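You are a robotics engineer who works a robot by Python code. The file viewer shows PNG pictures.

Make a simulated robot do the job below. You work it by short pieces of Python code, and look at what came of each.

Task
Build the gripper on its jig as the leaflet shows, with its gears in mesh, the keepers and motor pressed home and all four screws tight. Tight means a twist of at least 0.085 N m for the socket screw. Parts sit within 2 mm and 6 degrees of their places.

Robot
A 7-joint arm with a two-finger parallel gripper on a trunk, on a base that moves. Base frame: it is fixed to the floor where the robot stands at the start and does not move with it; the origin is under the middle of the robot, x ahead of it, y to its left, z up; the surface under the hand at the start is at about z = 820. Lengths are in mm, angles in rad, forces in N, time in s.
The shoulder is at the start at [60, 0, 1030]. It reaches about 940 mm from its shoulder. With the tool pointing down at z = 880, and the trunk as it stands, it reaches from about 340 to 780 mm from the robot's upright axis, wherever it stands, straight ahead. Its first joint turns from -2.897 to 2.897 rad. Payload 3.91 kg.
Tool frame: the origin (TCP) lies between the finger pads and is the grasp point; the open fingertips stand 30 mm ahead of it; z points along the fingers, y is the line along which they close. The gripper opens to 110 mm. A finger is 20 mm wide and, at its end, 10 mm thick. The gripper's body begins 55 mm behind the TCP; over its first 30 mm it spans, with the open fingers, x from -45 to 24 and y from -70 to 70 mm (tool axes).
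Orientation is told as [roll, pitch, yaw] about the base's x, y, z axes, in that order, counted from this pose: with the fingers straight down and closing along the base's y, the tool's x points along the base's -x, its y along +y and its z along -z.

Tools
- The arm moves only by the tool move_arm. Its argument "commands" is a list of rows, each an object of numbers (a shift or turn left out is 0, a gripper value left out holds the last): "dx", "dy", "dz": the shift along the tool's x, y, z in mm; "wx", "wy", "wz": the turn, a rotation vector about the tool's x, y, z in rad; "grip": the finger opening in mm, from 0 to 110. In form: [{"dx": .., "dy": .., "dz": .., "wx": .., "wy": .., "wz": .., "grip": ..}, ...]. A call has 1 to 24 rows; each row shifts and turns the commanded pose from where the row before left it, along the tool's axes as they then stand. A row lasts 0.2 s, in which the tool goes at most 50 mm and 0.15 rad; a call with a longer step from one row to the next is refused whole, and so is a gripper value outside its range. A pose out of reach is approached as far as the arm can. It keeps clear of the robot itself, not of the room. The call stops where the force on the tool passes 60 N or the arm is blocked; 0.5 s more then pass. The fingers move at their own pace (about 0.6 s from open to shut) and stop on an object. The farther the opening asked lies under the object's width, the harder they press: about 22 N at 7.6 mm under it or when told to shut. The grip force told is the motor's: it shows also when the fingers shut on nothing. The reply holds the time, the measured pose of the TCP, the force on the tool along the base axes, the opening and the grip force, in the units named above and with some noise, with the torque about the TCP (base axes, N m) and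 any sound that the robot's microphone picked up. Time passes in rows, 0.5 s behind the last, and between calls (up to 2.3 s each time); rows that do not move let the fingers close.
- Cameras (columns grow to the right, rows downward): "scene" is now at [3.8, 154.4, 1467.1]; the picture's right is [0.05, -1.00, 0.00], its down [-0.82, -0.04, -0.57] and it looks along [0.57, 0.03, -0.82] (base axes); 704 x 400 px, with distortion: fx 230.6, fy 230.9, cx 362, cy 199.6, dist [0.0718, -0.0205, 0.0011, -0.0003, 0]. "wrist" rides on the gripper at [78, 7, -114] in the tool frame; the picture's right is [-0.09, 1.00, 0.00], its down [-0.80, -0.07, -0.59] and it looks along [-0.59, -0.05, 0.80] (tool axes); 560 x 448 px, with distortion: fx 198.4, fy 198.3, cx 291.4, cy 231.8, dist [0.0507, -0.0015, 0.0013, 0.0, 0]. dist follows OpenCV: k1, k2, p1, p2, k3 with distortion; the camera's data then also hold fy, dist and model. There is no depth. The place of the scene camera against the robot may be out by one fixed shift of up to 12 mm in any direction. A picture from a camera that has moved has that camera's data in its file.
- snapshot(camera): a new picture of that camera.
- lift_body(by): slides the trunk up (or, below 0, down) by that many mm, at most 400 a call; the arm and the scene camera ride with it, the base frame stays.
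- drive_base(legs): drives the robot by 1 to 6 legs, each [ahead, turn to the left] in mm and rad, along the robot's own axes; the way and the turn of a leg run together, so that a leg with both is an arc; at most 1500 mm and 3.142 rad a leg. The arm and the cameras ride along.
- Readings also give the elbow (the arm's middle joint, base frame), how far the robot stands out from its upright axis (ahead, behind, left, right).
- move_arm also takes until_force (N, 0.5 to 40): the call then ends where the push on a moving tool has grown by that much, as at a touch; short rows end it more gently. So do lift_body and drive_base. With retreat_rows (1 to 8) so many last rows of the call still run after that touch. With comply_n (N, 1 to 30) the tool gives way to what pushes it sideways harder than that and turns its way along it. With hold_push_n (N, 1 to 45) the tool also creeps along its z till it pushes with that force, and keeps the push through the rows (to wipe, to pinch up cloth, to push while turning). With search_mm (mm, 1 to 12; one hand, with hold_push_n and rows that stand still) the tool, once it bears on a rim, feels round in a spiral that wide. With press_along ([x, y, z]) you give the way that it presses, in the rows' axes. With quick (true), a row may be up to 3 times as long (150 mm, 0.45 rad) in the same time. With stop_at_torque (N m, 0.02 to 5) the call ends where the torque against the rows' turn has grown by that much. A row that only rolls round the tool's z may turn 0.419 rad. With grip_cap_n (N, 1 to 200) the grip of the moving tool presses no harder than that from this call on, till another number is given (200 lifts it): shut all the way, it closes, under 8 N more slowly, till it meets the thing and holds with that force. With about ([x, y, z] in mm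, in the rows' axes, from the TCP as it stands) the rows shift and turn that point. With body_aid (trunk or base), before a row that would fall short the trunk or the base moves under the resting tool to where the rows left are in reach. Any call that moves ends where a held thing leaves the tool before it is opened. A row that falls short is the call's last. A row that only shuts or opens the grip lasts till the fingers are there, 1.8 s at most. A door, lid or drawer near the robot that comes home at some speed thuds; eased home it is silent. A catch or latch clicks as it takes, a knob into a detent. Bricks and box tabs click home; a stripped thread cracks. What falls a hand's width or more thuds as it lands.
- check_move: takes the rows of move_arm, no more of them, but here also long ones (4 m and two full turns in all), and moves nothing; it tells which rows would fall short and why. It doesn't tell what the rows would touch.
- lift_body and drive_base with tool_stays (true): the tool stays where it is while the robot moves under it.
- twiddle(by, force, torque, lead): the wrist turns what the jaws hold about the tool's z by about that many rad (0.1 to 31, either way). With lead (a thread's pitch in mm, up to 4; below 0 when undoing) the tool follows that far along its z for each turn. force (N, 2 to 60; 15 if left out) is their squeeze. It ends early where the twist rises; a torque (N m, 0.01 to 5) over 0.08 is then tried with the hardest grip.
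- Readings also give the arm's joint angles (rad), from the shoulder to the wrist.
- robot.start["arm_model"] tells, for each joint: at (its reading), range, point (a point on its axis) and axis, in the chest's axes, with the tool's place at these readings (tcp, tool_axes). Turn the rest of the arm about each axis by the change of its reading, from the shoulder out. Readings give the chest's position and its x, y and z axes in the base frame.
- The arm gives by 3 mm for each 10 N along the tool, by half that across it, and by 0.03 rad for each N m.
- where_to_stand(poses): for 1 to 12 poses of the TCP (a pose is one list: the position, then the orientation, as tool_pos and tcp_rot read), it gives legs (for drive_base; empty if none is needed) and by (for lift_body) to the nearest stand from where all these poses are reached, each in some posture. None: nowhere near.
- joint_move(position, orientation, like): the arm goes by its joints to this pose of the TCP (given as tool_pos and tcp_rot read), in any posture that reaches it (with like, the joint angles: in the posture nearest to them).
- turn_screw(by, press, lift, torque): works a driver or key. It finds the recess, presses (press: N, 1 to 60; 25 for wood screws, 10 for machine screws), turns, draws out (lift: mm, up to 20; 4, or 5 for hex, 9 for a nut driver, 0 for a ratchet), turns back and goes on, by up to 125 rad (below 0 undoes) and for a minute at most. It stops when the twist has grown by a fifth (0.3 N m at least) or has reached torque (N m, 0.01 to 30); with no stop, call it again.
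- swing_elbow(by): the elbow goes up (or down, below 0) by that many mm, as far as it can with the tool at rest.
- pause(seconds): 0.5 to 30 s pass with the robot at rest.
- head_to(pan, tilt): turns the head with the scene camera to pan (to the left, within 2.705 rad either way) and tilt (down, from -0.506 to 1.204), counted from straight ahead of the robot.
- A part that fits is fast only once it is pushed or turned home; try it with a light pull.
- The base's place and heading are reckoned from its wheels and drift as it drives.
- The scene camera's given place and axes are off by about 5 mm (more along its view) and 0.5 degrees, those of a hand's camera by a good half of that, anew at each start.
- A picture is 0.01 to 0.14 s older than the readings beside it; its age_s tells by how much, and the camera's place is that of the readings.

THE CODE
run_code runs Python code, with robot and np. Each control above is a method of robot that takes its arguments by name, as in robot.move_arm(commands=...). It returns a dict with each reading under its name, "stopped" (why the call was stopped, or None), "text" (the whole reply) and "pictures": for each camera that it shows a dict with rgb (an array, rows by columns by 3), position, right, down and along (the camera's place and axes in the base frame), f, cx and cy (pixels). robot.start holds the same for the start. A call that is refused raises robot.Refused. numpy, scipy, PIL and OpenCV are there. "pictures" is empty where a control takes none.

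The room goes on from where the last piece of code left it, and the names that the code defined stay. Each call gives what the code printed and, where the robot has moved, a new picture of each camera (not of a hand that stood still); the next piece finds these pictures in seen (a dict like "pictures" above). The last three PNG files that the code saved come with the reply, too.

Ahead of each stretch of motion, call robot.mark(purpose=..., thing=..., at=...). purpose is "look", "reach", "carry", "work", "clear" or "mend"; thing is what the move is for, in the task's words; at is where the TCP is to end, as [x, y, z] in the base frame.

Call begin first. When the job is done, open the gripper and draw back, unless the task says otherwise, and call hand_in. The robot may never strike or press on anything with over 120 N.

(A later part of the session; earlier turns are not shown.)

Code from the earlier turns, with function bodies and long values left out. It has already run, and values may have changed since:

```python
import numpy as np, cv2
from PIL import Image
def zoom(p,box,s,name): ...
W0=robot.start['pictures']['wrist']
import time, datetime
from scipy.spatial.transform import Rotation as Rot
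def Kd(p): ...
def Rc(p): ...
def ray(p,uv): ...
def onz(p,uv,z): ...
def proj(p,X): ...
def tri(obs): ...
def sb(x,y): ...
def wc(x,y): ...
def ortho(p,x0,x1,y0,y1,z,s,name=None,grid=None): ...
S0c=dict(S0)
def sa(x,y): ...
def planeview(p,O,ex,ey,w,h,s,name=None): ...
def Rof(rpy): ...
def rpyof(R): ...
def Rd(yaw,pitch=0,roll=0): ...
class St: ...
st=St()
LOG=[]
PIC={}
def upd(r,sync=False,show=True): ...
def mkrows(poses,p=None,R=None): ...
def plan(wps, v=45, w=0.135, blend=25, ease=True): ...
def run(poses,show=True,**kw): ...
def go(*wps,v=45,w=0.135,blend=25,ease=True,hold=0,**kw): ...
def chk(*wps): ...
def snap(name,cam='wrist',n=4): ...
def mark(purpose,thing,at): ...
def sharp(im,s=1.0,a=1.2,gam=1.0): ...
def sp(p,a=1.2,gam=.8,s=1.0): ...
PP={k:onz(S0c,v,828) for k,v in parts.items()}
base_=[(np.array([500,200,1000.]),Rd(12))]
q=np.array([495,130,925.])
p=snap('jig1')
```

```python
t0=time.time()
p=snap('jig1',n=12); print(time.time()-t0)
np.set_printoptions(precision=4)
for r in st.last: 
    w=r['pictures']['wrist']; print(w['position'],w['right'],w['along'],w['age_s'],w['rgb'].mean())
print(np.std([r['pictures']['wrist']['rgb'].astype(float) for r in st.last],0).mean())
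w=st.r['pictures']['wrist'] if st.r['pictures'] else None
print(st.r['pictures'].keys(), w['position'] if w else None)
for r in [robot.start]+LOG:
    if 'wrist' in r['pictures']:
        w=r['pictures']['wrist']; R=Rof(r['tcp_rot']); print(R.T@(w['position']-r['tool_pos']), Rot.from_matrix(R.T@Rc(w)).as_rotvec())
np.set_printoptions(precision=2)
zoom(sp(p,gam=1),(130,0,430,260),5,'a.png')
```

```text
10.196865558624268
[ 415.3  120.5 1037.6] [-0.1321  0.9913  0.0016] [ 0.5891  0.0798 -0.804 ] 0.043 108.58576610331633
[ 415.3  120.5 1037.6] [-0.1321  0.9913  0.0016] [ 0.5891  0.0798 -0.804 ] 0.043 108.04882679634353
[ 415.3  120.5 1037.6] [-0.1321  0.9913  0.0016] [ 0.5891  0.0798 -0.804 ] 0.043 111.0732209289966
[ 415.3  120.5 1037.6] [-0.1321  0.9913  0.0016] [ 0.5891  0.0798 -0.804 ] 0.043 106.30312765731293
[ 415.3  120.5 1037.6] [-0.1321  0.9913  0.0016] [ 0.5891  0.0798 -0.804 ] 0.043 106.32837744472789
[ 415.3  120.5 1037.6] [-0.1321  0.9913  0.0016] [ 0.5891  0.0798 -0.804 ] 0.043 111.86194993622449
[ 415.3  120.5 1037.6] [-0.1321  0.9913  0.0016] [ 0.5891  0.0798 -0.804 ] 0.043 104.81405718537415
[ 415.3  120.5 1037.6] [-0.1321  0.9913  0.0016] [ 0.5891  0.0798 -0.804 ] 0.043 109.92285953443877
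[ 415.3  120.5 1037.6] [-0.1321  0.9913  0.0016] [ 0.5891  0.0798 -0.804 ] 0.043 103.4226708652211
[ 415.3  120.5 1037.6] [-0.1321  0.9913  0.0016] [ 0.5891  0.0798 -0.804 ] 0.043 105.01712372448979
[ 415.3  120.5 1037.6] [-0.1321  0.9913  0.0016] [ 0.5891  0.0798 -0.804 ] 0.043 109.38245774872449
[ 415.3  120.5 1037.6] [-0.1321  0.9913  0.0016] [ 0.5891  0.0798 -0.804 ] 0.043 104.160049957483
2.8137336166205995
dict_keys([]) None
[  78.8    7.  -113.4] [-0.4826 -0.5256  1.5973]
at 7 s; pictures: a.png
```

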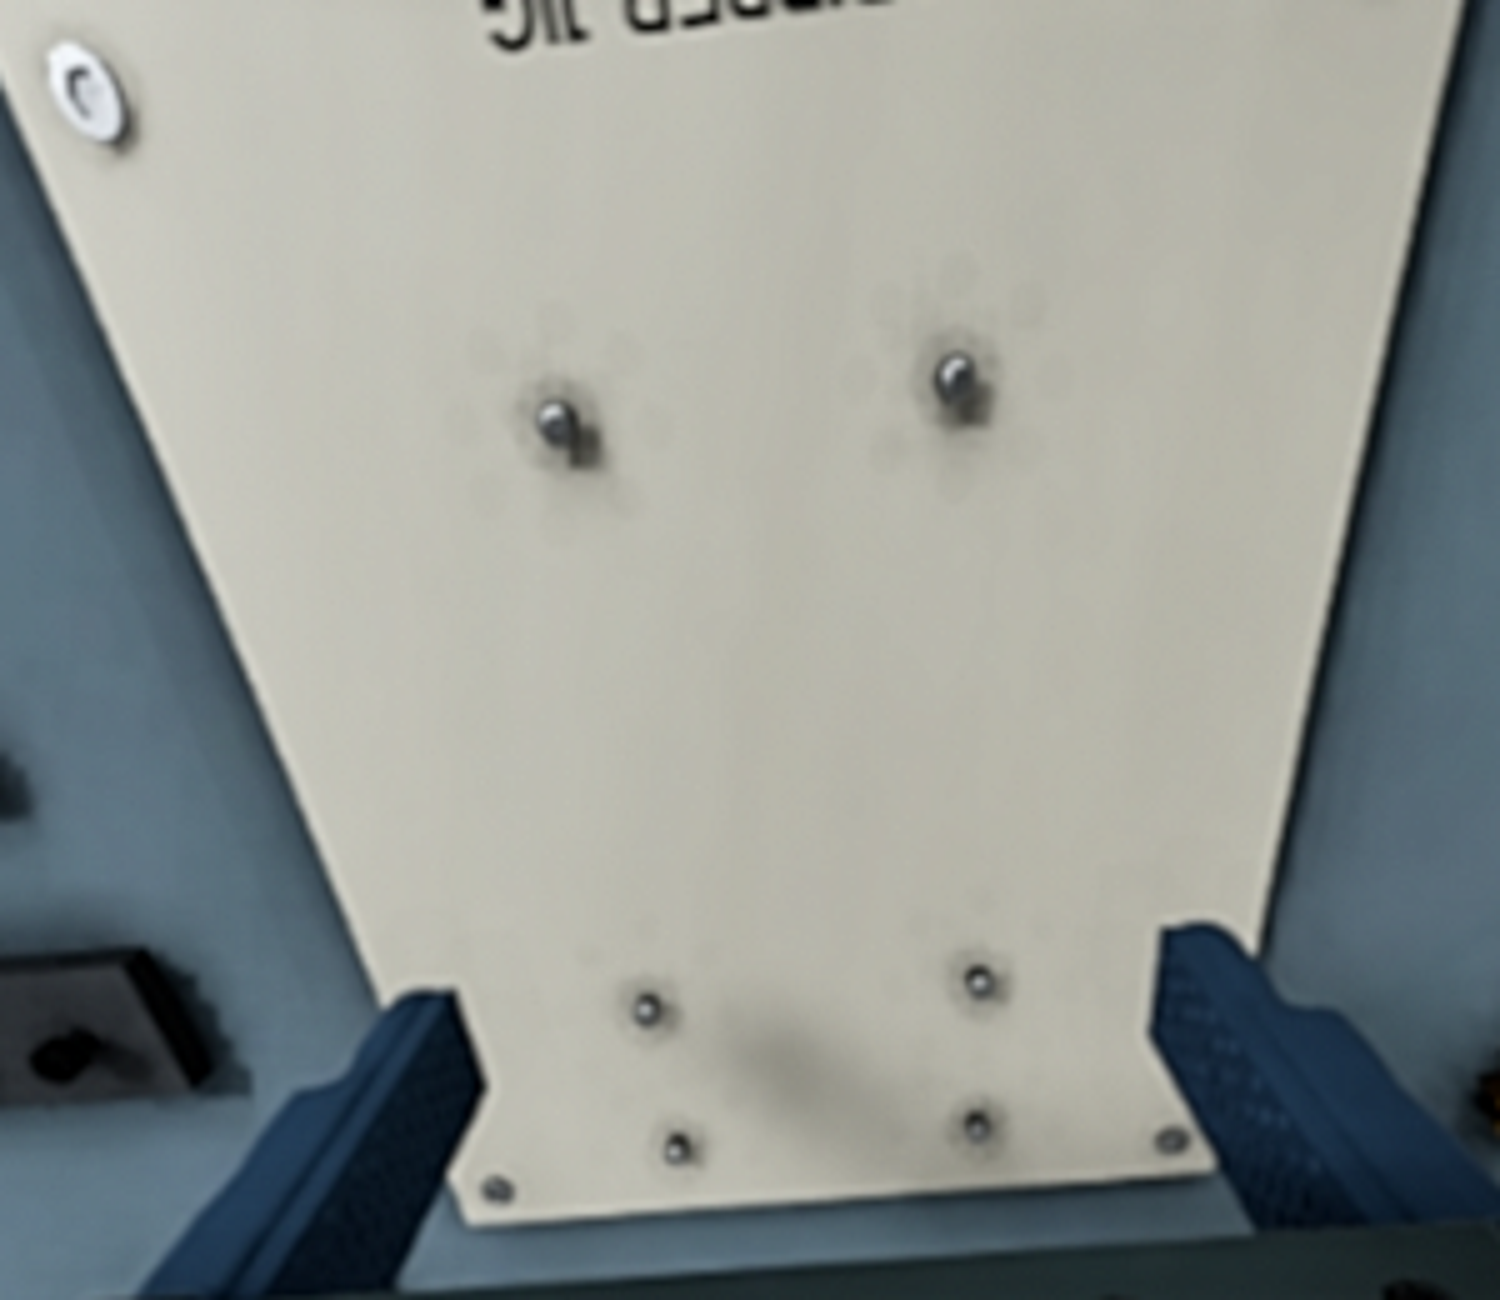

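```python
def snap(name,cam='wrist',n=5):
    rs=[robot.snapshot(camera=cam) for _ in range(n)]
    ps=[r['pictures'][cam] for r in rs]
    p=dict(ps[-1]); p['rgb']=np.clip(np.mean([q['rgb'].astype(float) for q in ps],0)+.5,0,255).astype(np.uint8)
    p['f32']=np.mean([q['rgb'].astype(np.float32) for q in ps],0)
    p['r']={k:v for k,v in st.r.items() if k!='pictures'}; p['cmd']=(st.p.copy(),st.R.copy())
    PIC[name]=p
    return p
PIC['w0']=dict(W0); PIC['w0']['r']=robot.start
PIC['leaf1']['r']=LOG[0]; PIC['leaf2']['r']=LOG[1]; PIC['jig1']['r']=LOG[2]
q=np.array([700,25,930.])
mark('reach','base plate',q)
go((q,Rd(12.5)))
p=snap('base1')
def mounts():
  for k,w in PIC.items():
    if 'r' in w and w['rgb'].shape[0]==448:
        r=w['r']; R=Rof(r['tcp_rot']); print(k,R.T@(w['position']-r['tool_pos']), np.round(Rot.from_matrix(R.T@Rc(w)).as_rotvec(),4).tolist())
mounts()
ortho(sp(p,gam=.6),600,850,-100,260,826,4.5,'a.png',50)
zoom(sp(p,gam=.55),(160,40,340,220),7,'b.png')
```

```text
t 8.6 pos [698.5, 24.0, 930.1] rot [ 0.06 -0.06 12.55] F [1.1, 0.0, 0.1] T [-0.02, -0.04, 0.02] open 110.0 gf 0.0 | stop: None
    ["joints allow a turn about the tool's z of: [3.491, -3.316]"]
leaf1 [  76.56    7.27 -114.31] [-0.4815, -0.5273, 1.5958]
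leaf2 [  76.95    7.46 -114.77] [-0.4846, -0.5289, 1.5962]
jig1 [  78.55    7.3  -113.76] [-0.4804, -0.5262, 1.5951]
w0 [  78.8    7.  -113.4] [-0.4826, -0.5256, 1.5973]
base1 [  76.5     6.61 -113.37] [-0.482, -0.5238, 1.5958]
at 9 s; pictures: scene, wrist, a.png, b.png
```

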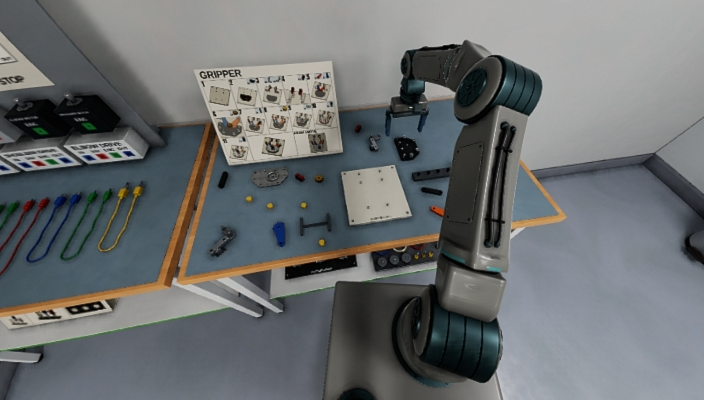

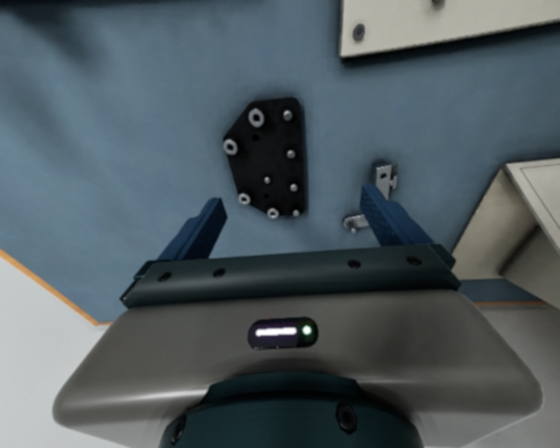

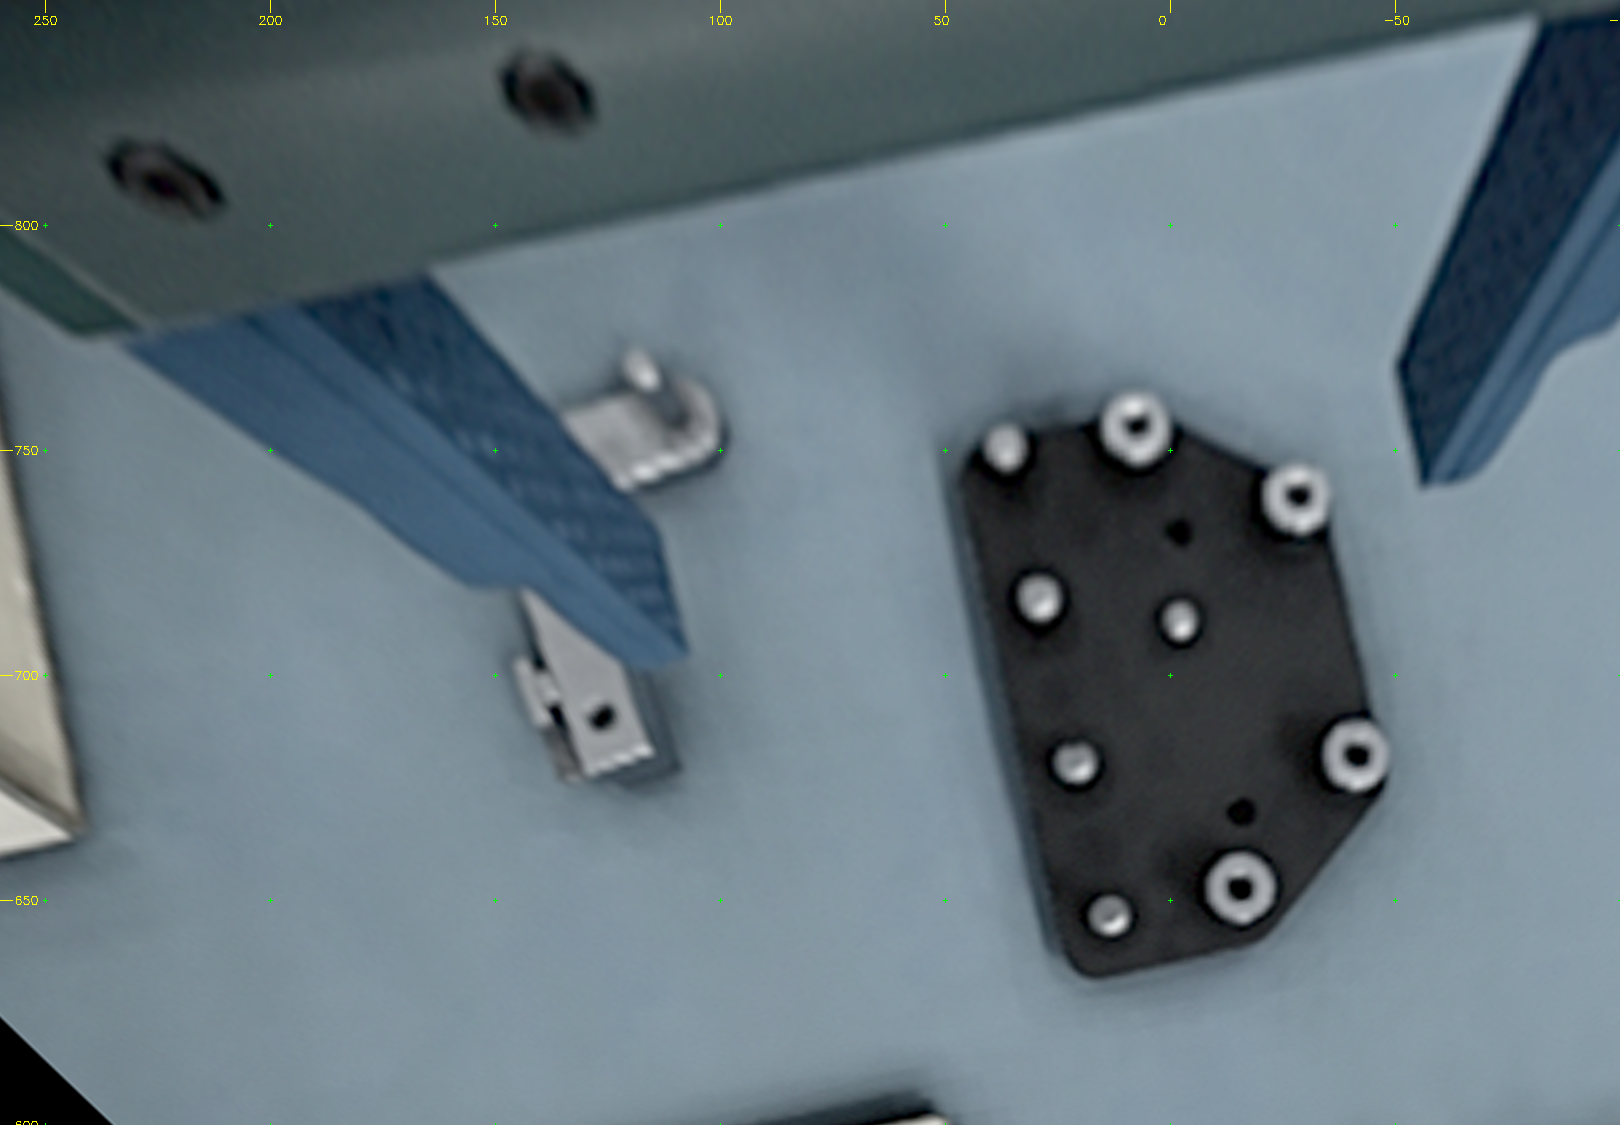

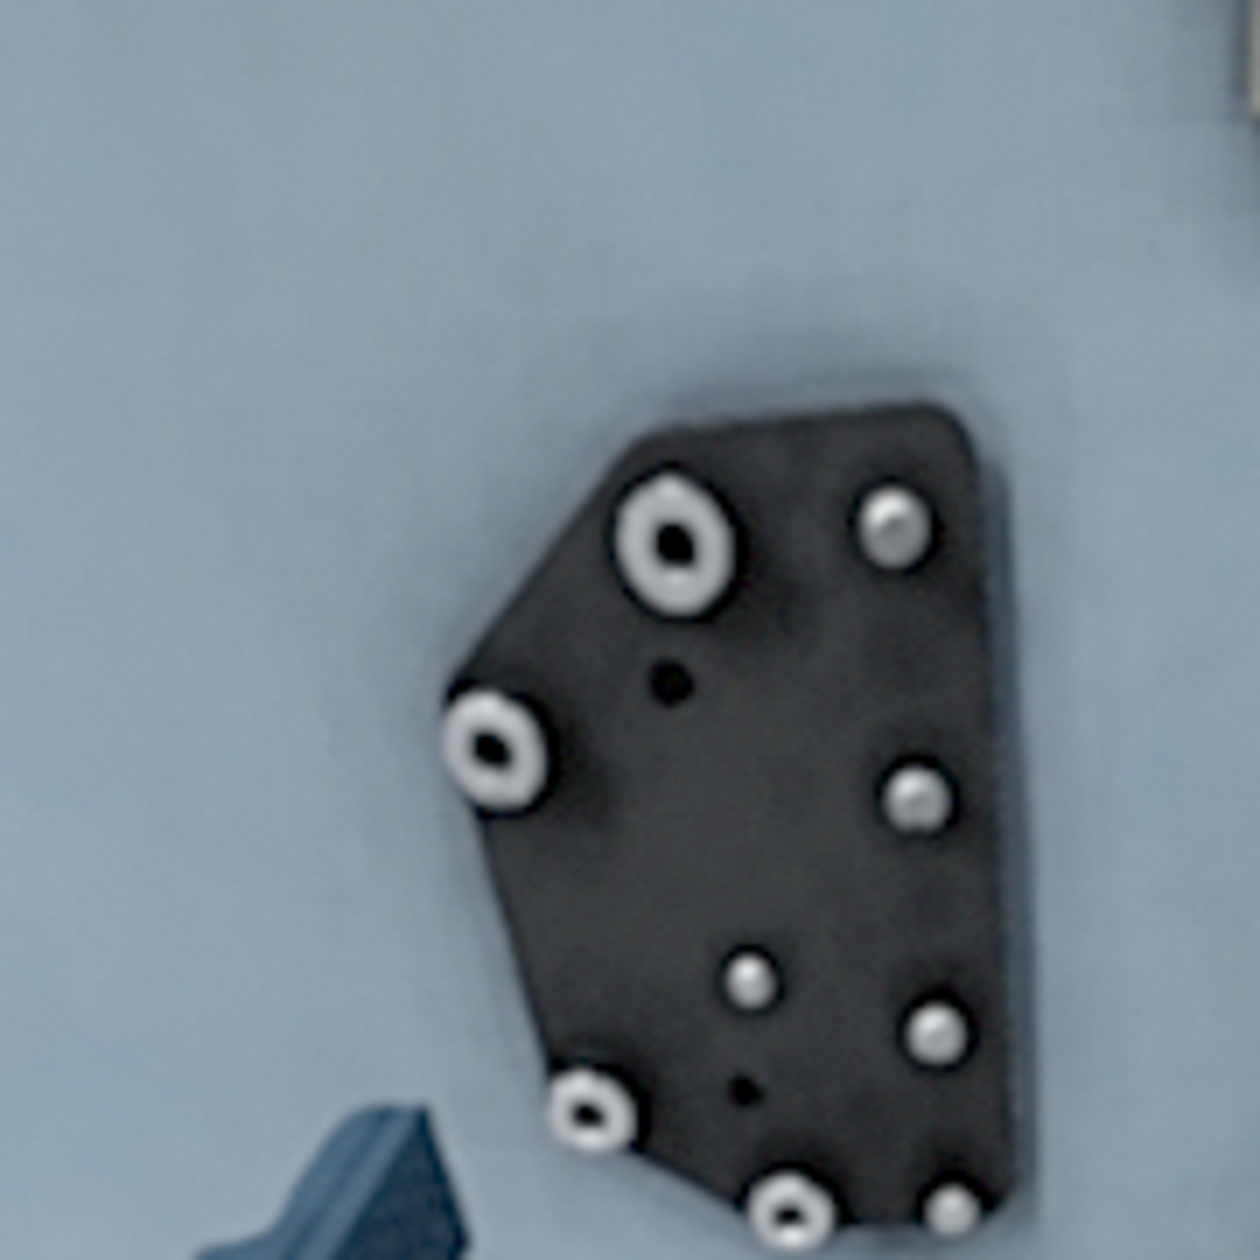

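```python
q=np.array([699.4,-3.1,876.])
mark('reach','base plate',[699.4,-3.1,851])
go((q,Rd(12.4),96))
p=snap('base2'); mounts()
ortho(sp(p,gam=.6),590,790,-80,180,826,6,'a.png',50)
```

```text
t 9.6 pos [698.8, -3.5, 874.5] rot [ 0.11  0.06 12.2 ] F [0.1, 0.8, -0.5] T [-0.01, 0.01, 0.01] open 96.1 gf 0.1 | stop: None
    ["joints allow a turn about the tool's z of: [3.665, -3.316]"]
leaf1 [  76.56    7.27 -114.31] [-0.4815, -0.5273, 1.5958]
leaf2 [  76.95    7.46 -114.77] [-0.4846, -0.5289, 1.5962]
jig1 [  78.55    7.3  -113.76] [-0.4804, -0.5262, 1.5951]
w0 [  78.8    7.  -113.4] [-0.4826, -0.5256, 1.5973]
base1 [  76.5     6.61 -113.37] [-0.482, -0.5238, 1.5958]
base2 [  78.01    7.16 -115.91] [-0.4817, -0.5248, 1.5977]
at 10 s; pictures: scene, wrist, a.png
```

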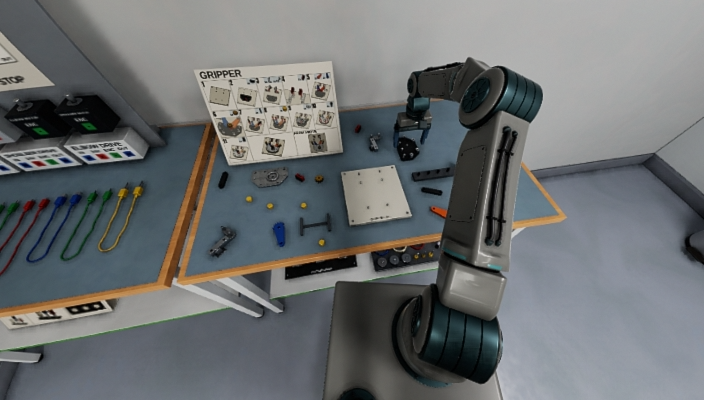

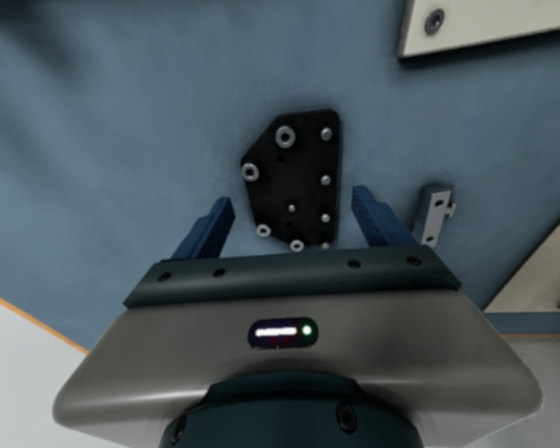

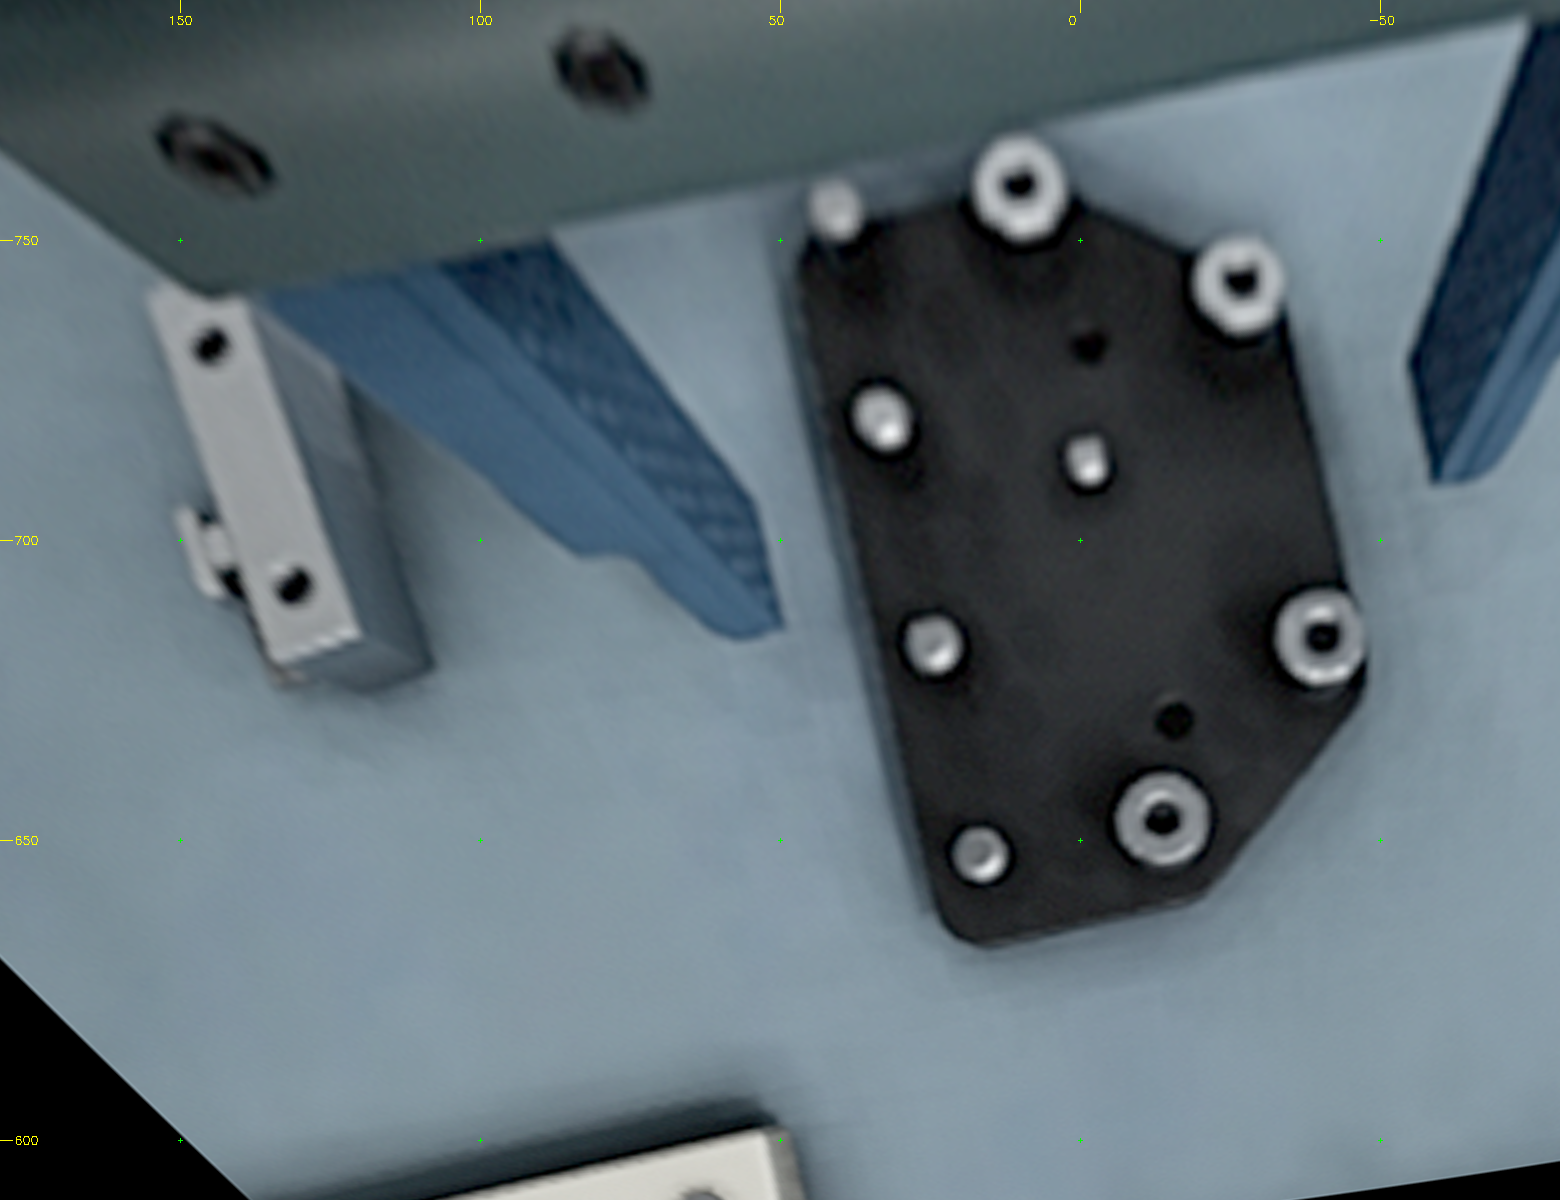

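```python
from scipy import optimize, ndimage
def gray(p,ch=None):
    f=p['f32'] if 'f32' in p else p['rgb'].astype(np.float32)
    return f.mean(2) if ch is None else f@np.array(ch,np.float32)
def samp(p,X,G):
    uv=proj(p,X.reshape(-1,3)); return ndimage.map_coordinates(G,[uv[:,1],uv[:,0]],order=3,prefilter=False,mode='nearest').reshape(X.shape[:-1])
def circ(p,X,r0,sign,sr=2.0,ch=None,arc=(0,360),fixr=False,d=0.6,E=None,log=False):
    # circle on a level plane; sign +1: dark inside
    G=gray(p,ch)
    if log: G=40*np.log(np.maximum(G,0)+8)
    G=ndimage.spline_filter(G); X=np.array(X,float)
    a=np.radians(np.linspace(arc[0],arc[1],48,endpoint=False)); ex,ey=(np.array([1.,0,0]),np.array([0,1.,0])) if E is None else E
    D=np.cos(a)[:,None]*ex+np.sin(a)[:,None]*ey
    def sc(v):
        r=r0 if fixr else v[2]; c=X+v[0]*ex+v[1]*ey
        g=sign*(samp(p,c+D*(r+d),G)-samp(p,c+D*(r-d),G))
        return -np.mean(np.sign(g)*np.sqrt(np.abs(g)+2)-np.sign(g)*np.sqrt(2))+(0 if fixr else 20*max(0,abs(r-r0)-.25*r0-.2)**2)
    best=min(([x,y,r0] for x in np.arange(-sr,sr+.01,.5) for y in np.arange(-sr,sr+.01,.5)),key=sc)
    o=optimize.minimize(sc,best,method='Nelder-Mead',options=dict(xatol=.005,fatol=1e-4,initial_simplex=np.array(best)+np.r_[np.zeros((1,3)),.25*np.eye(3)]))
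    c=X+o.x[0]*ex+o.x[1]*ey
    return c,(r0 if fixr else o.x[2]),-o.fun
OBS={}
def addobs(pic,name,X,r0,sign,p=None,**kw):
    p=PIC[pic] if p is None else p; c,r,s=circ(p,X,r0,sign,**kw); uv=proj(p,c); OBS[(pic,name)]=uv
    print(pic,name,c,'r %.2f s %.1f'%(r,s),uv); return c
def o2(x0y0s,px,py,z): x1,y1,s=x0y0s; return np.array([x1-py/s,y1-px/s,z])
A=(850,260,4.5);B=(790,180,6)
f1={'bh1':(1180,532,2.6,1),'bh2':(1241,811,2.6,1),'so1':(1136,427,2.6,1),'so2':(1298,496,2.6,1),'so3':(1357,755,2.6,1),'so4':(1241,888,2.6,1),'fRh1':(602,716,2.6,1),
'bp1':(1006,448,4,-1),'bp2':(1040,598,4,-1),'bp3':(1075,763,4,-1),'bp4':(1110,915,4,-1),'bp5':(1181,621,3.3,-1)}
f2={'bh1':(1089,346,2.6,1),'bh2':(1174,720,2.6,1),'so1':(1019,184,2.6,1),'so2':(1240,281,2.6,1),'so3':(1323,636,2.6,1),'so4':(1162,819,2.6,1),'fRh1':(293,585,2.6,1),
'bp1':(836,210,4,-1),'bp2':(883,419,4,-1),'bp3':(933,645,4,-1),'bp4':(980,854,4,-1),'bp5':(1087,462,3.3,-1)}
for k,v in f1.items(): addobs('base1',k,o2(A,v[0],v[1],826),v[2],v[3],sr=1)
for k,v in f2.items(): addobs('base2',k,o2(B,v[0],v[1],826),v[2],v[3],sr=1)
JS={'jFR':(589.2,60,828),'jFL':(550.2,233,828),'jNR':(396.7,15.8,828),'jNL':(357,189,828)}
for pic,ks in (('w0','jFR jFL jNR jNL'),('jig1','jFR jFL'),('base1','jFR'),('base2','jFR')):
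    for k in ks.split(): addobs(pic,k,JS[k],4.5,1,sr=4 if pic=='w0' else 2,d=1.5 if pic=='w0' else .7)
addobs('jig1','jNR',JS['jNR'],4.5,-1)
for k in sorted({k for _,k in OBS}):
    o=[(PIC[a],uv) for (a,b),uv in OBS.items() if b==k]
    if len(o)>1: print(k,*tri(o))
```

```text
base1 bh1 [731.72  -2.05 826.  ] r 3.13 s 1.3 [265.88 195.45]
base1 bh2 [669.53 -15.96 826.  ] r 3.27 s 1.8 [255.21 137.11]
base1 so1 [755.31   7.22 826.  ] r 2.60 s 5.0 [272.17 213.14]
base1 so2 [739.85 -28.54 826.  ] r 2.63 s 5.5 [243.5  198.86]
base1 so3 [682.15 -41.53 826.  ] r 2.90 s 5.9 [229.73 146.69]
base1 so4 [652.57 -15.59 826.  ] r 2.87 s 6.3 [255.92 117.44]
base1 fRh1 [690.49 126.12 826.  ] r 2.86 s 4.9 [382.91 175.39]
base1 bp1 [750.59  36.55 826.  ] r 3.98 s 4.6 [295.51 212.58]
base1 bp2 [716.95  29.02 826.  ] r 4.16 s 5.4 [293.28 187.18]
base1 bp3 [680.33  20.97 826.  ] r 3.94 s 5.3 [290.51 153.63]
base1 bp4 [646.63  13.43 826.  ] r 3.97 s 5.7 [287.19 115.03]
base1 bp5 [711.84  -2.32 826.  ] r 3.18 s 5.5 [266.6  179.55]
base2 bh1 [731.95  -1.56 826.  ] r 2.99 s 1.3 [288.73 223.98]
base2 bh2 [669.83 -15.76 826.  ] r 3.28 s 1.8 [280.18 158.84]
base2 so1 [759.14  10.1  826.  ] r 2.85 s 5.2 [296.48 245.68]
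base2 so2 [742.88 -26.89 826.  ] r 2.90 s 5.6 [262.86 230.26]
base2 so3 [683.8  -40.34 826.  ] r 3.07 s 5.6 [249.43 172.04]
base2 so4 [653.6  -13.77 826.  ] r 3.05 s 6.2 [284.72 137.12]
base2 fRh1 [692.09 130.89 826.  ] r 3.07 s 5.4 [438.53 202.64]
base2 bp1 [755.03  40.61 826.  ] r 3.98 s 4.1 [324.92 245.45]
base2 bp2 [720.18  32.95 826.  ] r 4.04 s 5.9 [325.2  217.66]
base2 bp3 [682.6   24.42 826.  ] r 4.08 s 5.8 [325.37 179.89]
base2 bp4 [647.66  16.66 826.  ] r 4.07 s 6.2 [325.97 133.85]
base2 bp5 [712.83  -1.28 826.  ] r 2.83 s 6.0 [291.37 207.36]
w0 jFR [586.26  60.66 828.  ] r 3.97 s 4.3 [232.68 248.84]
w0 jFL [548.37 232.28 828.  ] r 3.76 s 5.3 [300.75 231.66]
w0 jNR [396.71  17.04 828.  ] r 3.67 s 6.4 [183.42 176.11]
w0 jNL [357.88 189.19 828.  ] r 3.84 s 6.3 [269.95 146.98]
jig1 jFR [589.14  60.19 828.  ] r 4.31 s 4.6 [229.15 237.52]
jig1 jFL [550.22 232.91 828.  ] r 4.30 s 4.1 [363.88 227.77]
base1 jFR [587.85  60.48 828.  ] r 4.52 s 6.9 [358.34  32.49]
base2 jFR [587.44  62.07 828.  ] r 4.81 s 7.5 [433.63  22.11]
jig1 jNR [396.58  15.58 828.  ] r 4.30 s 5.6 [146.47  18.05]
bh1 [730.45  -1.8  828.36] [array([ 0.07, -0.06]), array([-0.09,  0.07])]
bh2 [669.09 -15.68 828.31] [array([-0.04,  0.06]), array([ 0.05, -0.07])]
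bp1 [739.53  34.49 844.92] [array([-0.08,  0.07]), array([ 0.09, -0.08])]
bp2 [708.73  27.65 844.96] [array([-0.03,  0.03]), array([ 0.04, -0.04])]
bp3 [675.56  20.27 844.43] [array([-0.1 ,  0.16]), array([ 0.14, -0.19])]
bp4 [644.71  13.43 843.88] [array([-0.03,  0.1 ]), array([ 0.05, -0.13])]
bp5 [708.95  -1.8  832.98] [array([ 0.01, -0.01]), array([-0.01,  0.01])]
fRh1 [686.33 119.22 839.32] [array([-0.01,  0.02]), array([ 0.02, -0.02])]
jFL [549.11 232.39 828.3 ] [array([0.07, 0.33]), array([-0.02, -0.61])]
jFR [587.54  60.77 828.59] [array([0.12, 0.54]), array([ 0.28, -0.62]), array([ 0.73, -0.69]), array([-1.79, -0.3 ])]
jNR [396.71  16.29 827.97] [array([-0.39,  0.02]), array([1.19, 0.56])]
so1 [745.02   7.72 842.83] [array([-0.,  0.]), array([ 0., -0.])]
so2 [731.7  -25.62 841.1 ] [array([-0.01,  0.01]), array([ 0.01, -0.01])]
so3 [678.16 -37.86 840.69] [array([-0.06,  0.05]), array([ 0.07, -0.06])]
so4 [650.65 -13.68 840.49] [array([-0.05,  0.12]), array([ 0.07, -0.14])]
at 10 s; pictures: none, as the robot has not moved
```

```python
def mount_est():
    ts=[];Rs=[]
    for k,w in PIC.items():
        if 'r' in w and w['rgb'].shape[0]==448:
            r=w['r']; R=Rof(r['tcp_rot']); ts.append(R.T@(w['position']-r['tool_pos'])); Rs.append(R.T@Rc(w))
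    return np.mean(ts,0),Rot.from_matrix(np.array(Rs)).mean().as_matrix(),np.std(ts,0),len(ts)
Mt,MR,_,_=mount_est(); print(Mt,np.round(MR,4).tolist())
def toolcam(p,t=None,R=None):
    t=Mt if t is None else t; R=MR if R is None else R
    q=dict(p); q['position']=t; q['right'],q['down'],q['along']=R.T; return q
def crop(p,box,s,name=None,gam=1,a=0,pts=None):
    im=p['rgb'] if not a else sharp(p['rgb'],1,a)
    im=(255*(im/255.)**gam).astype(np.uint8)
    x0,y0,x1,y1=box
    M=np.array([[s,0,-x0*s],[0,s,-y0*s]],float)   # pixel (u,v) -> ((u-x0)*s,(v-y0)*s)
    o=cv2.warpAffine(im,M,(int((x1-x0)*s),int((y1-y0)*s)),flags=cv2.INTER_CUBIC)
    if pts is not None:
        for u,v in pts: cv2.circle(o,(int(round((u-x0)*s*16)),int(round((v-y0)*s*16))),16*2,(255,0,0),-1,cv2.LINE_AA,4)
    if name: Image.fromarray(o).save(name)
    return o
a=crop(PIC['jig1'],(195,180,245,240),15,gam=.7); b=crop(PIC['jig1'],(345,170,395,230),15,gam=.7)
Image.fromarray(np.hstack([a,b])).save('a.png')
```

```text
[  77.56    7.13 -114.25] [[-0.0874, -0.8009, -0.5924], [0.9962, -0.0703, -0.0519], [-0.0001, -0.5946, 0.804]]
at 10 s; pictures: a.png
```

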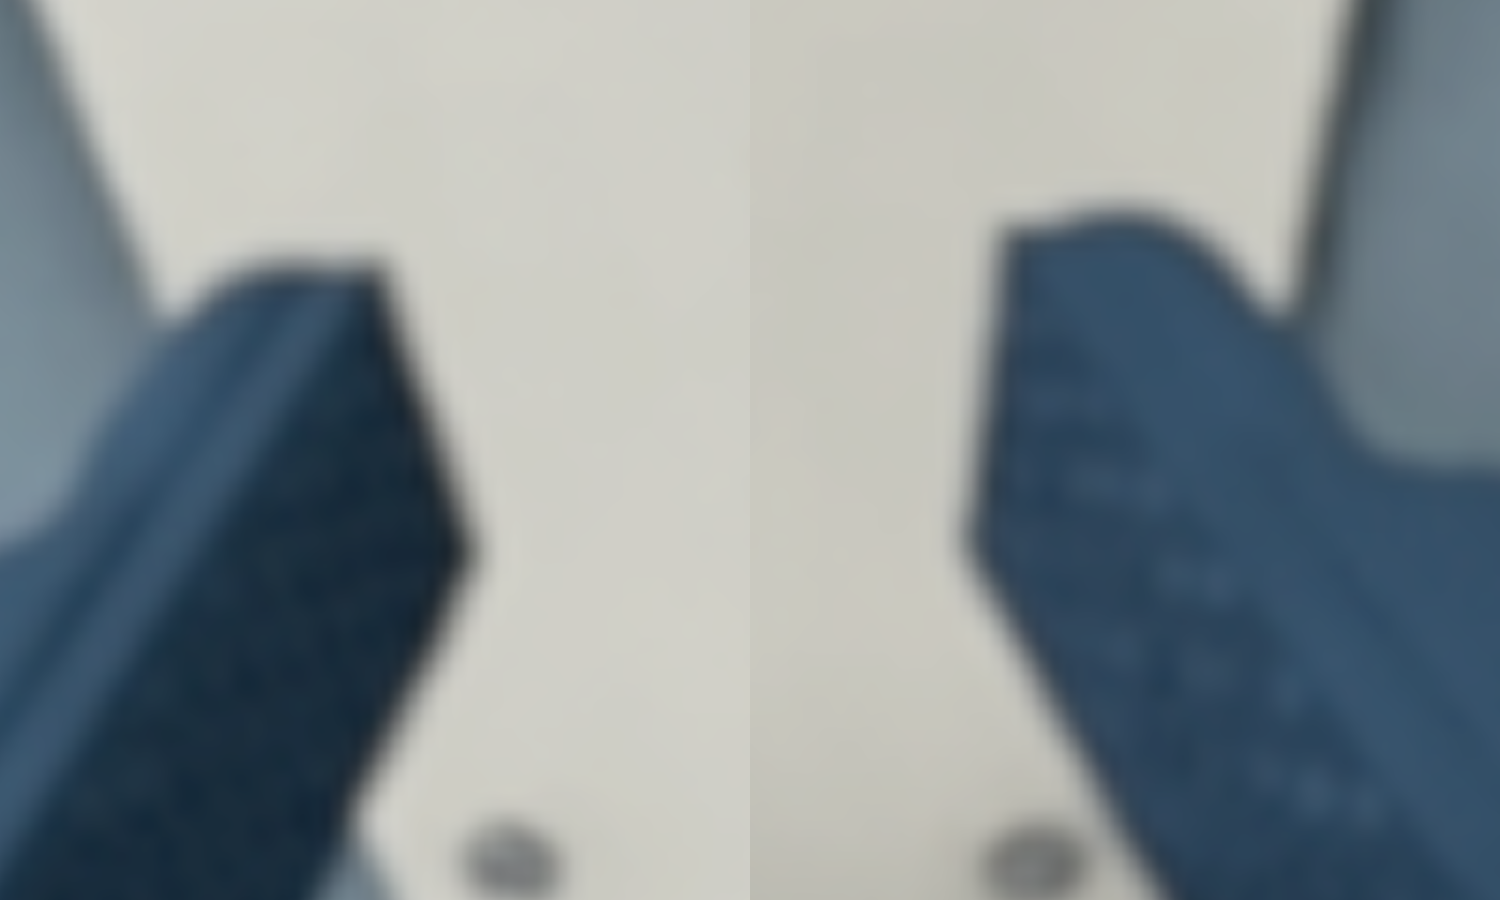

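```python
FT=[((220.9,197.2),(10,-55,30)),((227.2,216.8),(-10,-55,30)),((361.7,184.8),(10,55,30)),((359.1,206.0),(-10,55,30))]
tc=toolcam(PIC['jig1'])
for uv,X in FT:
    v=ray(tc,uv)[0]; print(X,Mt+v*(X[1]-Mt[1])/v[1], Mt+v*(30-Mt[2])/v[2])
# peg tips in jig1 and w0
PG={'pNL':(408.3,144,828),'pNR':(423.2,79.6,828),'pL1':(512.8,173.5,828),'pR1':(530,97.5,828),'pL2':(552.3,182.6,828),'pR2':(569.8,106.8,828)}
ims=[]
for pic in ('w0','jig1'):
    ims.append(np.hstack([ortho(sp(PIC[pic],gam=1),v[0]-12,v[0]+12,v[1]-12,v[1]+12,828,10)[:240,:240] for v in PG.values()]))
Image.fromarray(np.vstack(ims)).save('a.png')
```

```text
(10, -55, 30) [ 10.42 -55.    29.86] [ 10.35 -55.06  30.  ]
(-10, -55, 30) [ -7.69 -55.    29.37] [ -8.06 -55.27  30.  ]
(10, 55, 30) [11.45 55.   29.32] [11.14 55.23 30.  ]
(-10, 55, 30) [-6.54 55.   28.69] [-7.31 55.44 30.  ]
at 10 s; pictures: a.png
```

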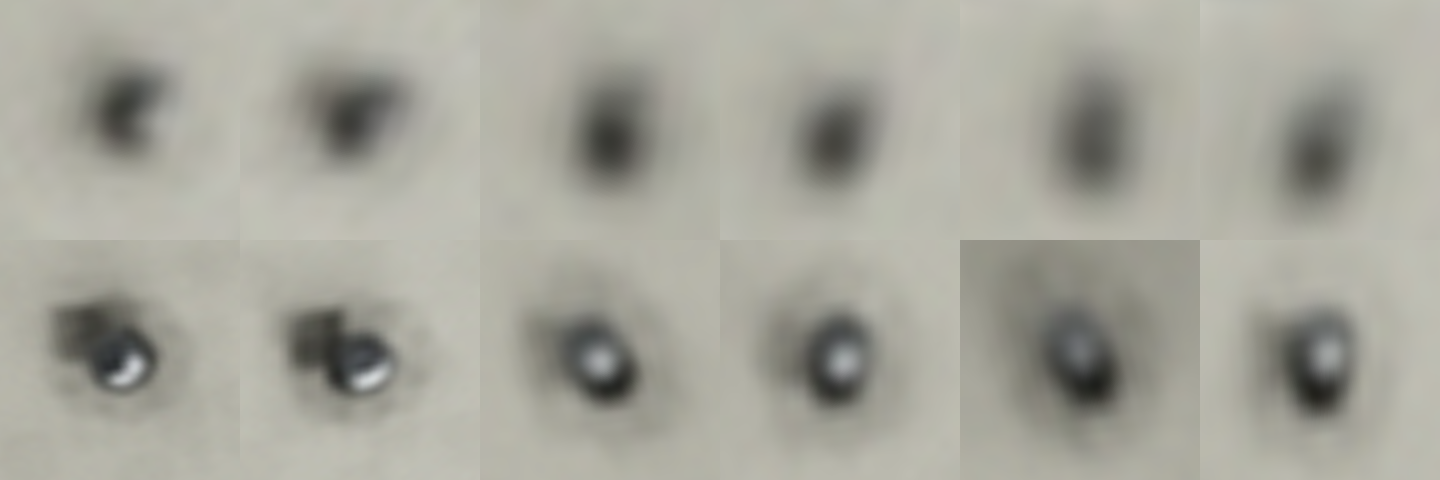

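```python
from scipy.sparse import lil_matrix
def cam_from(p,dT,dP=None):
    # given camera pose -> corrected; dT: mount error in tool axes, dP: pose error (about TCP) in base axes
    Rg=Rc(p); Rt=Rg@MR.T; tp=p['position']-Rt@Mt
    if dP is not None: Rt=Rot.from_rotvec(dP[3:]).as_matrix()@Rt; tp=tp+dP[:3]
    q=dict(p); q['position']=tp+Rt@(Mt+dT[:3]); Rn=Rt@Rot.from_rotvec(dT[3:]).as_matrix()@MR
    q['right'],q['down'],q['along']=Rn.T; q['tp']=tp; q['tR']=Rt
    return q
PRI={}   # extra constraints: name -> function(points dict)-> residuals
def BA(sp_=0.3,sr_=0.001,spx=0.2,verbose=True):
    global dT,DP,PT,TC
    pics=sorted({a for a,_ in OBS}); cnt={}
    for a,b in OBS: cnt[b]=cnt.get(b,0)+1
    pts=[b for b in sorted(cnt) if cnt[b]>1]
    X0=[PT[b] if b in PT else tri([(PIC[a],uv) for (a,bb),uv in OBS.items() if bb==b])[0] for b in pts]
    x0=np.r_[dT,9.,np.concatenate([DP.get(a,np.zeros(6)) for a in pics]),np.ravel(X0)]
    idx={a:[(pts.index(b),uv,WT.get((a,b),1)) for (aa,b),uv in OBS.items() if aa==a and b in pts] for a in pics}
    def unp(x): return x[:6],x[6],x[7:7+6*len(pics)].reshape(-1,6),x[7+6*len(pics):].reshape(-1,3)
    def f(x,det=False):
        t,w,P,X=unp(x); r=[t[:3]/2.,t[3:]/.004,(P[:,:3]/sp_).ravel(),(P[:,3:]/sr_).ravel(),[(w-9)/.5]]; D={}
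        for a,dp in zip(pics,P):
            if not idx[a]: continue
            q=cam_from(PIC[a],t,dp); e=proj(q,X[[i for i,_,_ in idx[a]]])-np.array([u for _,u,_ in idx[a]])
            r.append((e*np.array([k for _,_,k in idx[a]])[:,None]/spx).ravel()); D[a]=e
        c=toolcam(PIC['jig1'],Mt+t[:3],Rot.from_rotvec(t[3:]).as_matrix()@MR)
        e=proj(c,np.array([[np.sign(X_[0])*w,X_[1],X_[2]] for _,X_ in FT]))-np.array([u for u,_ in FT]); r.append(e.ravel()/.4); D['ft']=e
        d=dict(zip(pts,X))
        for k,fn in PRI.items(): r.append(np.atleast_1d(fn(d)))
        return D if det else np.concatenate(r)
    o=optimize.least_squares(f,x0,loss='soft_l1',f_scale=2,x_scale=np.r_[[1]*3,[.003]*3,1,([1]*3+[.003]*3)*len(pics),[1]*(3*len(pts))])
    t,w,P,X=unp(o.x); dT=t.copy(); DP=dict(zip(pics,P)); PT=dict(zip(pts,X))
    TC=toolcam(PIC['jig1'],Mt+t[:3],Rot.from_rotvec(t[3:]).as_matrix()@MR)
    C=np.linalg.inv(o.jac.T@o.jac); sd=np.sqrt(np.diag(C))
    print('cost',round(o.cost,1),'n',len(o.fun)-len(x0),'dT',t[:3],np.degrees(t[3:]),'sd',sd[:3],np.degrees(sd[3:6]),'w',round(w,2))
    if verbose:
        D=f(o.x,True)
        for a in pics:
            if a in D: print(a,DP[a][:3],np.degrees(DP[a][3:]),'rms',np.sqrt((D[a]**2).mean()).round(2),[(pts[i],e.round(2).tolist()) for (i,_,_),e in zip(idx[a],D[a]) if np.abs(e).max()>.5])
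        print('ft',D['ft'].ravel())
        for b,s_ in zip(pts,sd[7+6*len(pics):].reshape(-1,3)): print(b,PT[b],s_)
dT=np.zeros(6);DP={};PT={};WT={}
for k in list(OBS):
    if k[1].startswith('bp'): WT[k]=.3
def CAM(name): return cam_from(PIC[name],dT,DP.get(name))
BA()
```

```text
cost 9.5 n 27 dT [-0.58 -0.06  1.21] [-0.01 -0.5   0.1 ] sd [0.46 0.39 0.47] [0.13 0.15 0.08] w 9.16
base1 [-0.23  0.11  0.35] [0.01 0.04 0.01] rms 0.07 []
base2 [ 0.06 -0.13 -0.54] [-0.02 -0.03 -0.01] rms 0.05 []
jig1 [ 0.09 -0.01  0.03] [ 0.   -0.02 -0.01] rms 0.04 []
w0 [0.07 0.03 0.07] [-0.01 -0.01  0.03] rms 0.1 []
ft [-0.17 -0.27  0.18 -0.38  0.12  0.4  -0.15  0.22]
bh1 [734.2   -1.57 825.11] [1.27 0.34 2.08]
bh2 [671.87 -15.57 824.63] [0.71 0.35 2.25]
bp1 [743.35  35.2  842.1 ] [2.87 1.06 3.92]
bp2 [712.07  28.33 841.84] [2.15 0.91 3.9 ]
bp3 [678.39  20.86 841.08] [1.42 0.76 3.98]
bp4 [647.05  13.97 840.33] [0.75 0.63 4.02]
bp5 [712.35  -1.54 829.6 ] [2.53 0.55 4.94]
fRh1 [689.59 121.43 835.98] [0.63 0.95 1.39]
jFL [551.4  231.9  830.54] [0.95 0.64 1.32]
jFR [590.37  60.66 829.66] [0.41 0.35 0.7 ]
jNR [399.26  18.66 831.44] [0.45 0.86 1.46]
so1 [748.88   8.03 839.98] [1.3  0.35 1.78]
so2 [735.35 -25.8  837.99] [1.29 0.41 1.96]
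so3 [680.99 -38.15 837.03] [0.86 0.55 2.29]
so4 [653.03 -13.52 837.02] [0.52 0.33 2.05]
at 10 s; pictures: none, as the robot has not moved
```

```python
def level(names,s=.1):
    def fn(d):
        z=np.array([d[k][2] for k in names if k in d]); return (z-z.mean())/s if len(z) else []
    return fn
PRI['j']=level(['jFR','jFL','jNR','jNL']); PRI['so']=level(['so1','so2','so3','so4']); PRI['bh']=level(['bh1','bh2']); PRI['bp']=level(['bp1','bp2','bp3','bp4'],.4)
BA(); BA(sp_=.05,sr_=.0002)
```

```text
cost 11.8 n 40 dT [-0.67 -0.02  1.16] [ 0.01 -0.46  0.1 ] sd [0.46 0.39 0.47] [0.13 0.15 0.08] w 9.16
base1 [-0.29  0.1   0.38] [0.01 0.03 0.01] rms 0.09 []
base2 [ 0.03 -0.09 -0.52] [-0.02 -0.02 -0.  ] rms 0.07 []
jig1 [ 0.25 -0.08 -0.05] [-0.01 -0.02 -0.  ] rms 0.06 []
w0 [0.   0.06 0.12] [-0.   -0.02  0.02] rms 0.15 []
ft [-0.15 -0.28  0.19 -0.39  0.12  0.42 -0.15  0.23]
bh1 [733.98  -1.57 825.33] [1.11 0.33 1.8 ]
bh2 [671.61 -15.53 825.33] [0.6  0.34 1.8 ]
bp1 [743.56  35.3  841.68] [1.71 0.76 2.23]
bp2 [712.09  28.37 841.68] [1.31 0.67 2.23]
bp3 [678.13  20.79 841.67] [0.9  0.58 2.23]
bp4 [646.79  13.84 841.67] [0.56 0.5  2.23]
bp5 [712.1   -1.54 829.98] [2.52 0.55 4.94]
fRh1 [689.46 121.33 836.1 ] [0.62 0.95 1.38]
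jFL [551.8  232.02 829.87] [0.67 0.54 0.68]
jFR [590.31  60.62 829.85] [0.41 0.35 0.67]
jNR [399.3   17.72 829.87] [0.46 0.6  0.68]
so1 [749.79   8.13 838.63] [1.14 0.35 1.53]
so2 [734.87 -25.71 838.62] [1.02 0.38 1.54]
so3 [680.39 -37.83 838.62] [0.63 0.43 1.54]
so4 [652.69 -13.43 838.62] [0.45 0.32 1.54]
cost 23.3 n 40 dT [-0.95 -0.01  1.02] [ 0.04 -0.35  0.04] sd [0.37 0.28 0.44] [0.09 0.1  0.07] w 9.14
base1 [-0.07  0.02  0.02] [0.   0.01 0.  ] rms 0.23 [('jFR', [0.94, -0.59])]
base2 [ 0.05 -0.02 -0.03] [-0. -0. -0.] rms 0.1 []
jig1 [ 0.01  0.   -0.  ] [-0. -0.  0.] rms 0.1 []
w0 [0.   0.   0.01] [-0. -0.  0.] rms 0.23 []
ft [-0.16 -0.36  0.14 -0.46  0.12  0.49 -0.16  0.3 ]
bh1 [733.23  -1.54 826.8 ] [0.86 0.24 1.36]
bh2 [671.36 -15.46 826.8 ] [0.46 0.23 1.36]
bp1 [742.48  34.99 843.33] [1.57 0.7  2.  ]
bp2 [711.34  28.11 843.33] [1.19 0.62 2.  ]
bp3 [677.72  20.58 843.32] [0.81 0.53 2.  ]
bp4 [646.66  13.68 843.31] [0.5  0.46 2.  ]
bp5 [711.45  -1.54 831.58] [2.43 0.5  4.77]
fRh1 [688.56 119.74 838.43] [0.48 0.68 0.96]
jFL [551.15 232.02 829.83] [0.53 0.39 0.55]
jFR [590.15  60.81 829.82] [0.3  0.26 0.54]
jNR [398.99  17.5  829.84] [0.32 0.44 0.55]
so1 [748.93   8.11 839.96] [0.83 0.25 1.05]
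so2 [734.19 -25.5  839.95] [0.71 0.26 1.05]
so3 [680.14 -37.61 839.95] [0.44 0.28 1.05]
so4 [652.59 -13.39 839.95] [0.34 0.22 1.05]
at 10 s; pictures: none, as the robot has not moved
```

```python
BA(verbose=False)
def edge(p,a,b,sign,ch=None,sr=2.5,n=14,d=.6,log=False):
    # straight edge near a-b on a level plane; normal is to the left of a->b; sign +1: brighter on the left. returns points
    G=gray(p,ch)
    if log: G=40*np.log(np.maximum(G,0)+8)
    G=ndimage.spline_filter(G); a=np.array(a,float); b=np.array(b,float); t=(b-a)/np.linalg.norm(b-a); nn=np.array([-t[1],t[0],0])
    s=np.arange(-sr,sr+.001,.05); out=[]
    for u in np.linspace(0,1,n):
        c=a+(b-a)*u; Xs=c+s[:,None]*nn
        g=sum(sign*(samp(p,Xs+d*nn+k*t,G)-samp(p,Xs-d*nn+k*t,G)) for k in (-.7,0,.7)); out.append(Xs[np.argmax(g)])
    return np.array(out)
def fitline(P):
    c=np.median(P,0); w=np.ones(len(P))
    for _ in range(8):
        c=(P*w[:,None]).sum(0)/w.sum(); u,s,vt=np.linalg.svd((P-c)*np.sqrt(w)[:,None]); t=vt[0]*np.sign(vt[0]@(P[-1]-P[0])); e=(P-c)@np.array([-t[1],t[0],0]); w=1/(1+(e/.2)**2)
    return c,np.degrees(np.arctan2(t[1],t[0])),np.median(np.abs(e))
c=CAM('base2')
e1=fitline(edge(c,(648,24,825.5),(738,44,825.5),1)); e2=fitline(edge(c,(696,-43.5,825.5),(728,-36.5,825.5),-1)); print(e1,e2)
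yaw=12.5; Lh=np.array([-np.sin(np.radians(yaw)),np.cos(np.radians(yaw)),0]); mid=(PT['bh1']+PT['bh2'])/2
print((e1[0]-mid)@Lh,(e2[0]-mid)@Lh)
g=mid+Lh*((e1[0]+e2[0])/2-mid)@np.eye(3)*0+Lh*(((e1[0]+e2[0])/2-mid)@Lh); print(g)
mark('reach','base plate',[g[0],g[1],851])
ps=plan([((g[0],g[1],856),Rd(yaw),88)])
run(ps)
ps=[(np.array([g[0],g[1],z]),Rd(yaw),None) for z in np.arange(855,845.9,-1.)]
r=run(ps,until_force=2.5)
p=snap('base3'); print(CAM('base3')['tp'])
```

```text
cost 11.8 n 40 dT [-0.67 -0.02  1.16] [ 0.01 -0.46  0.1 ] sd [0.46 0.39 0.47] [0.13 0.15 0.08] w 9.16
(array([688.2,  35.1, 825.5]), np.float64(12.372721826866824), np.float64(0.09225038819996294)) (array([712.23, -40.71, 825.5 ]), np.float64(12.843559083578752), np.float64(0.06374213997870071))
45.773735634800445 -33.44451402803445
[701.46  -2.53 825.33]
t 10.4 pos [700.2, -2.6, 854.9] rot [ 0.11  0.06 12.2 ] F [-0.1, 0.3, 0.8] T [-0.05, -0.01, 0.0] open 87.9 gf 0.2 | stop: None
    ["joints allow a turn about the tool's z of: [3.665, -3.316]"]
t 12.7 pos [700.4, -2.0, 850.2] rot [ 0.    0.06 12.2 ] F [-0.6, 0.2, 1.2] T [-0.04, -0.04, 0.0] open 87.9 gf 0.1 | stop: stopped in row 9: the force on the tool changed by as much as was asked; the commanded pose now lies on the row's line, as far along as the tool got
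    ["joints allow a turn about the tool's z of: [3.665, -3.316]", "stopped in row 9: the force on the tool changed by as much as was asked; the commanded pose now lies on the row's line, as far along as the tool got"]
[701.49  -1.57 848.81]
at 13 s; pictures: scene, wrist
```

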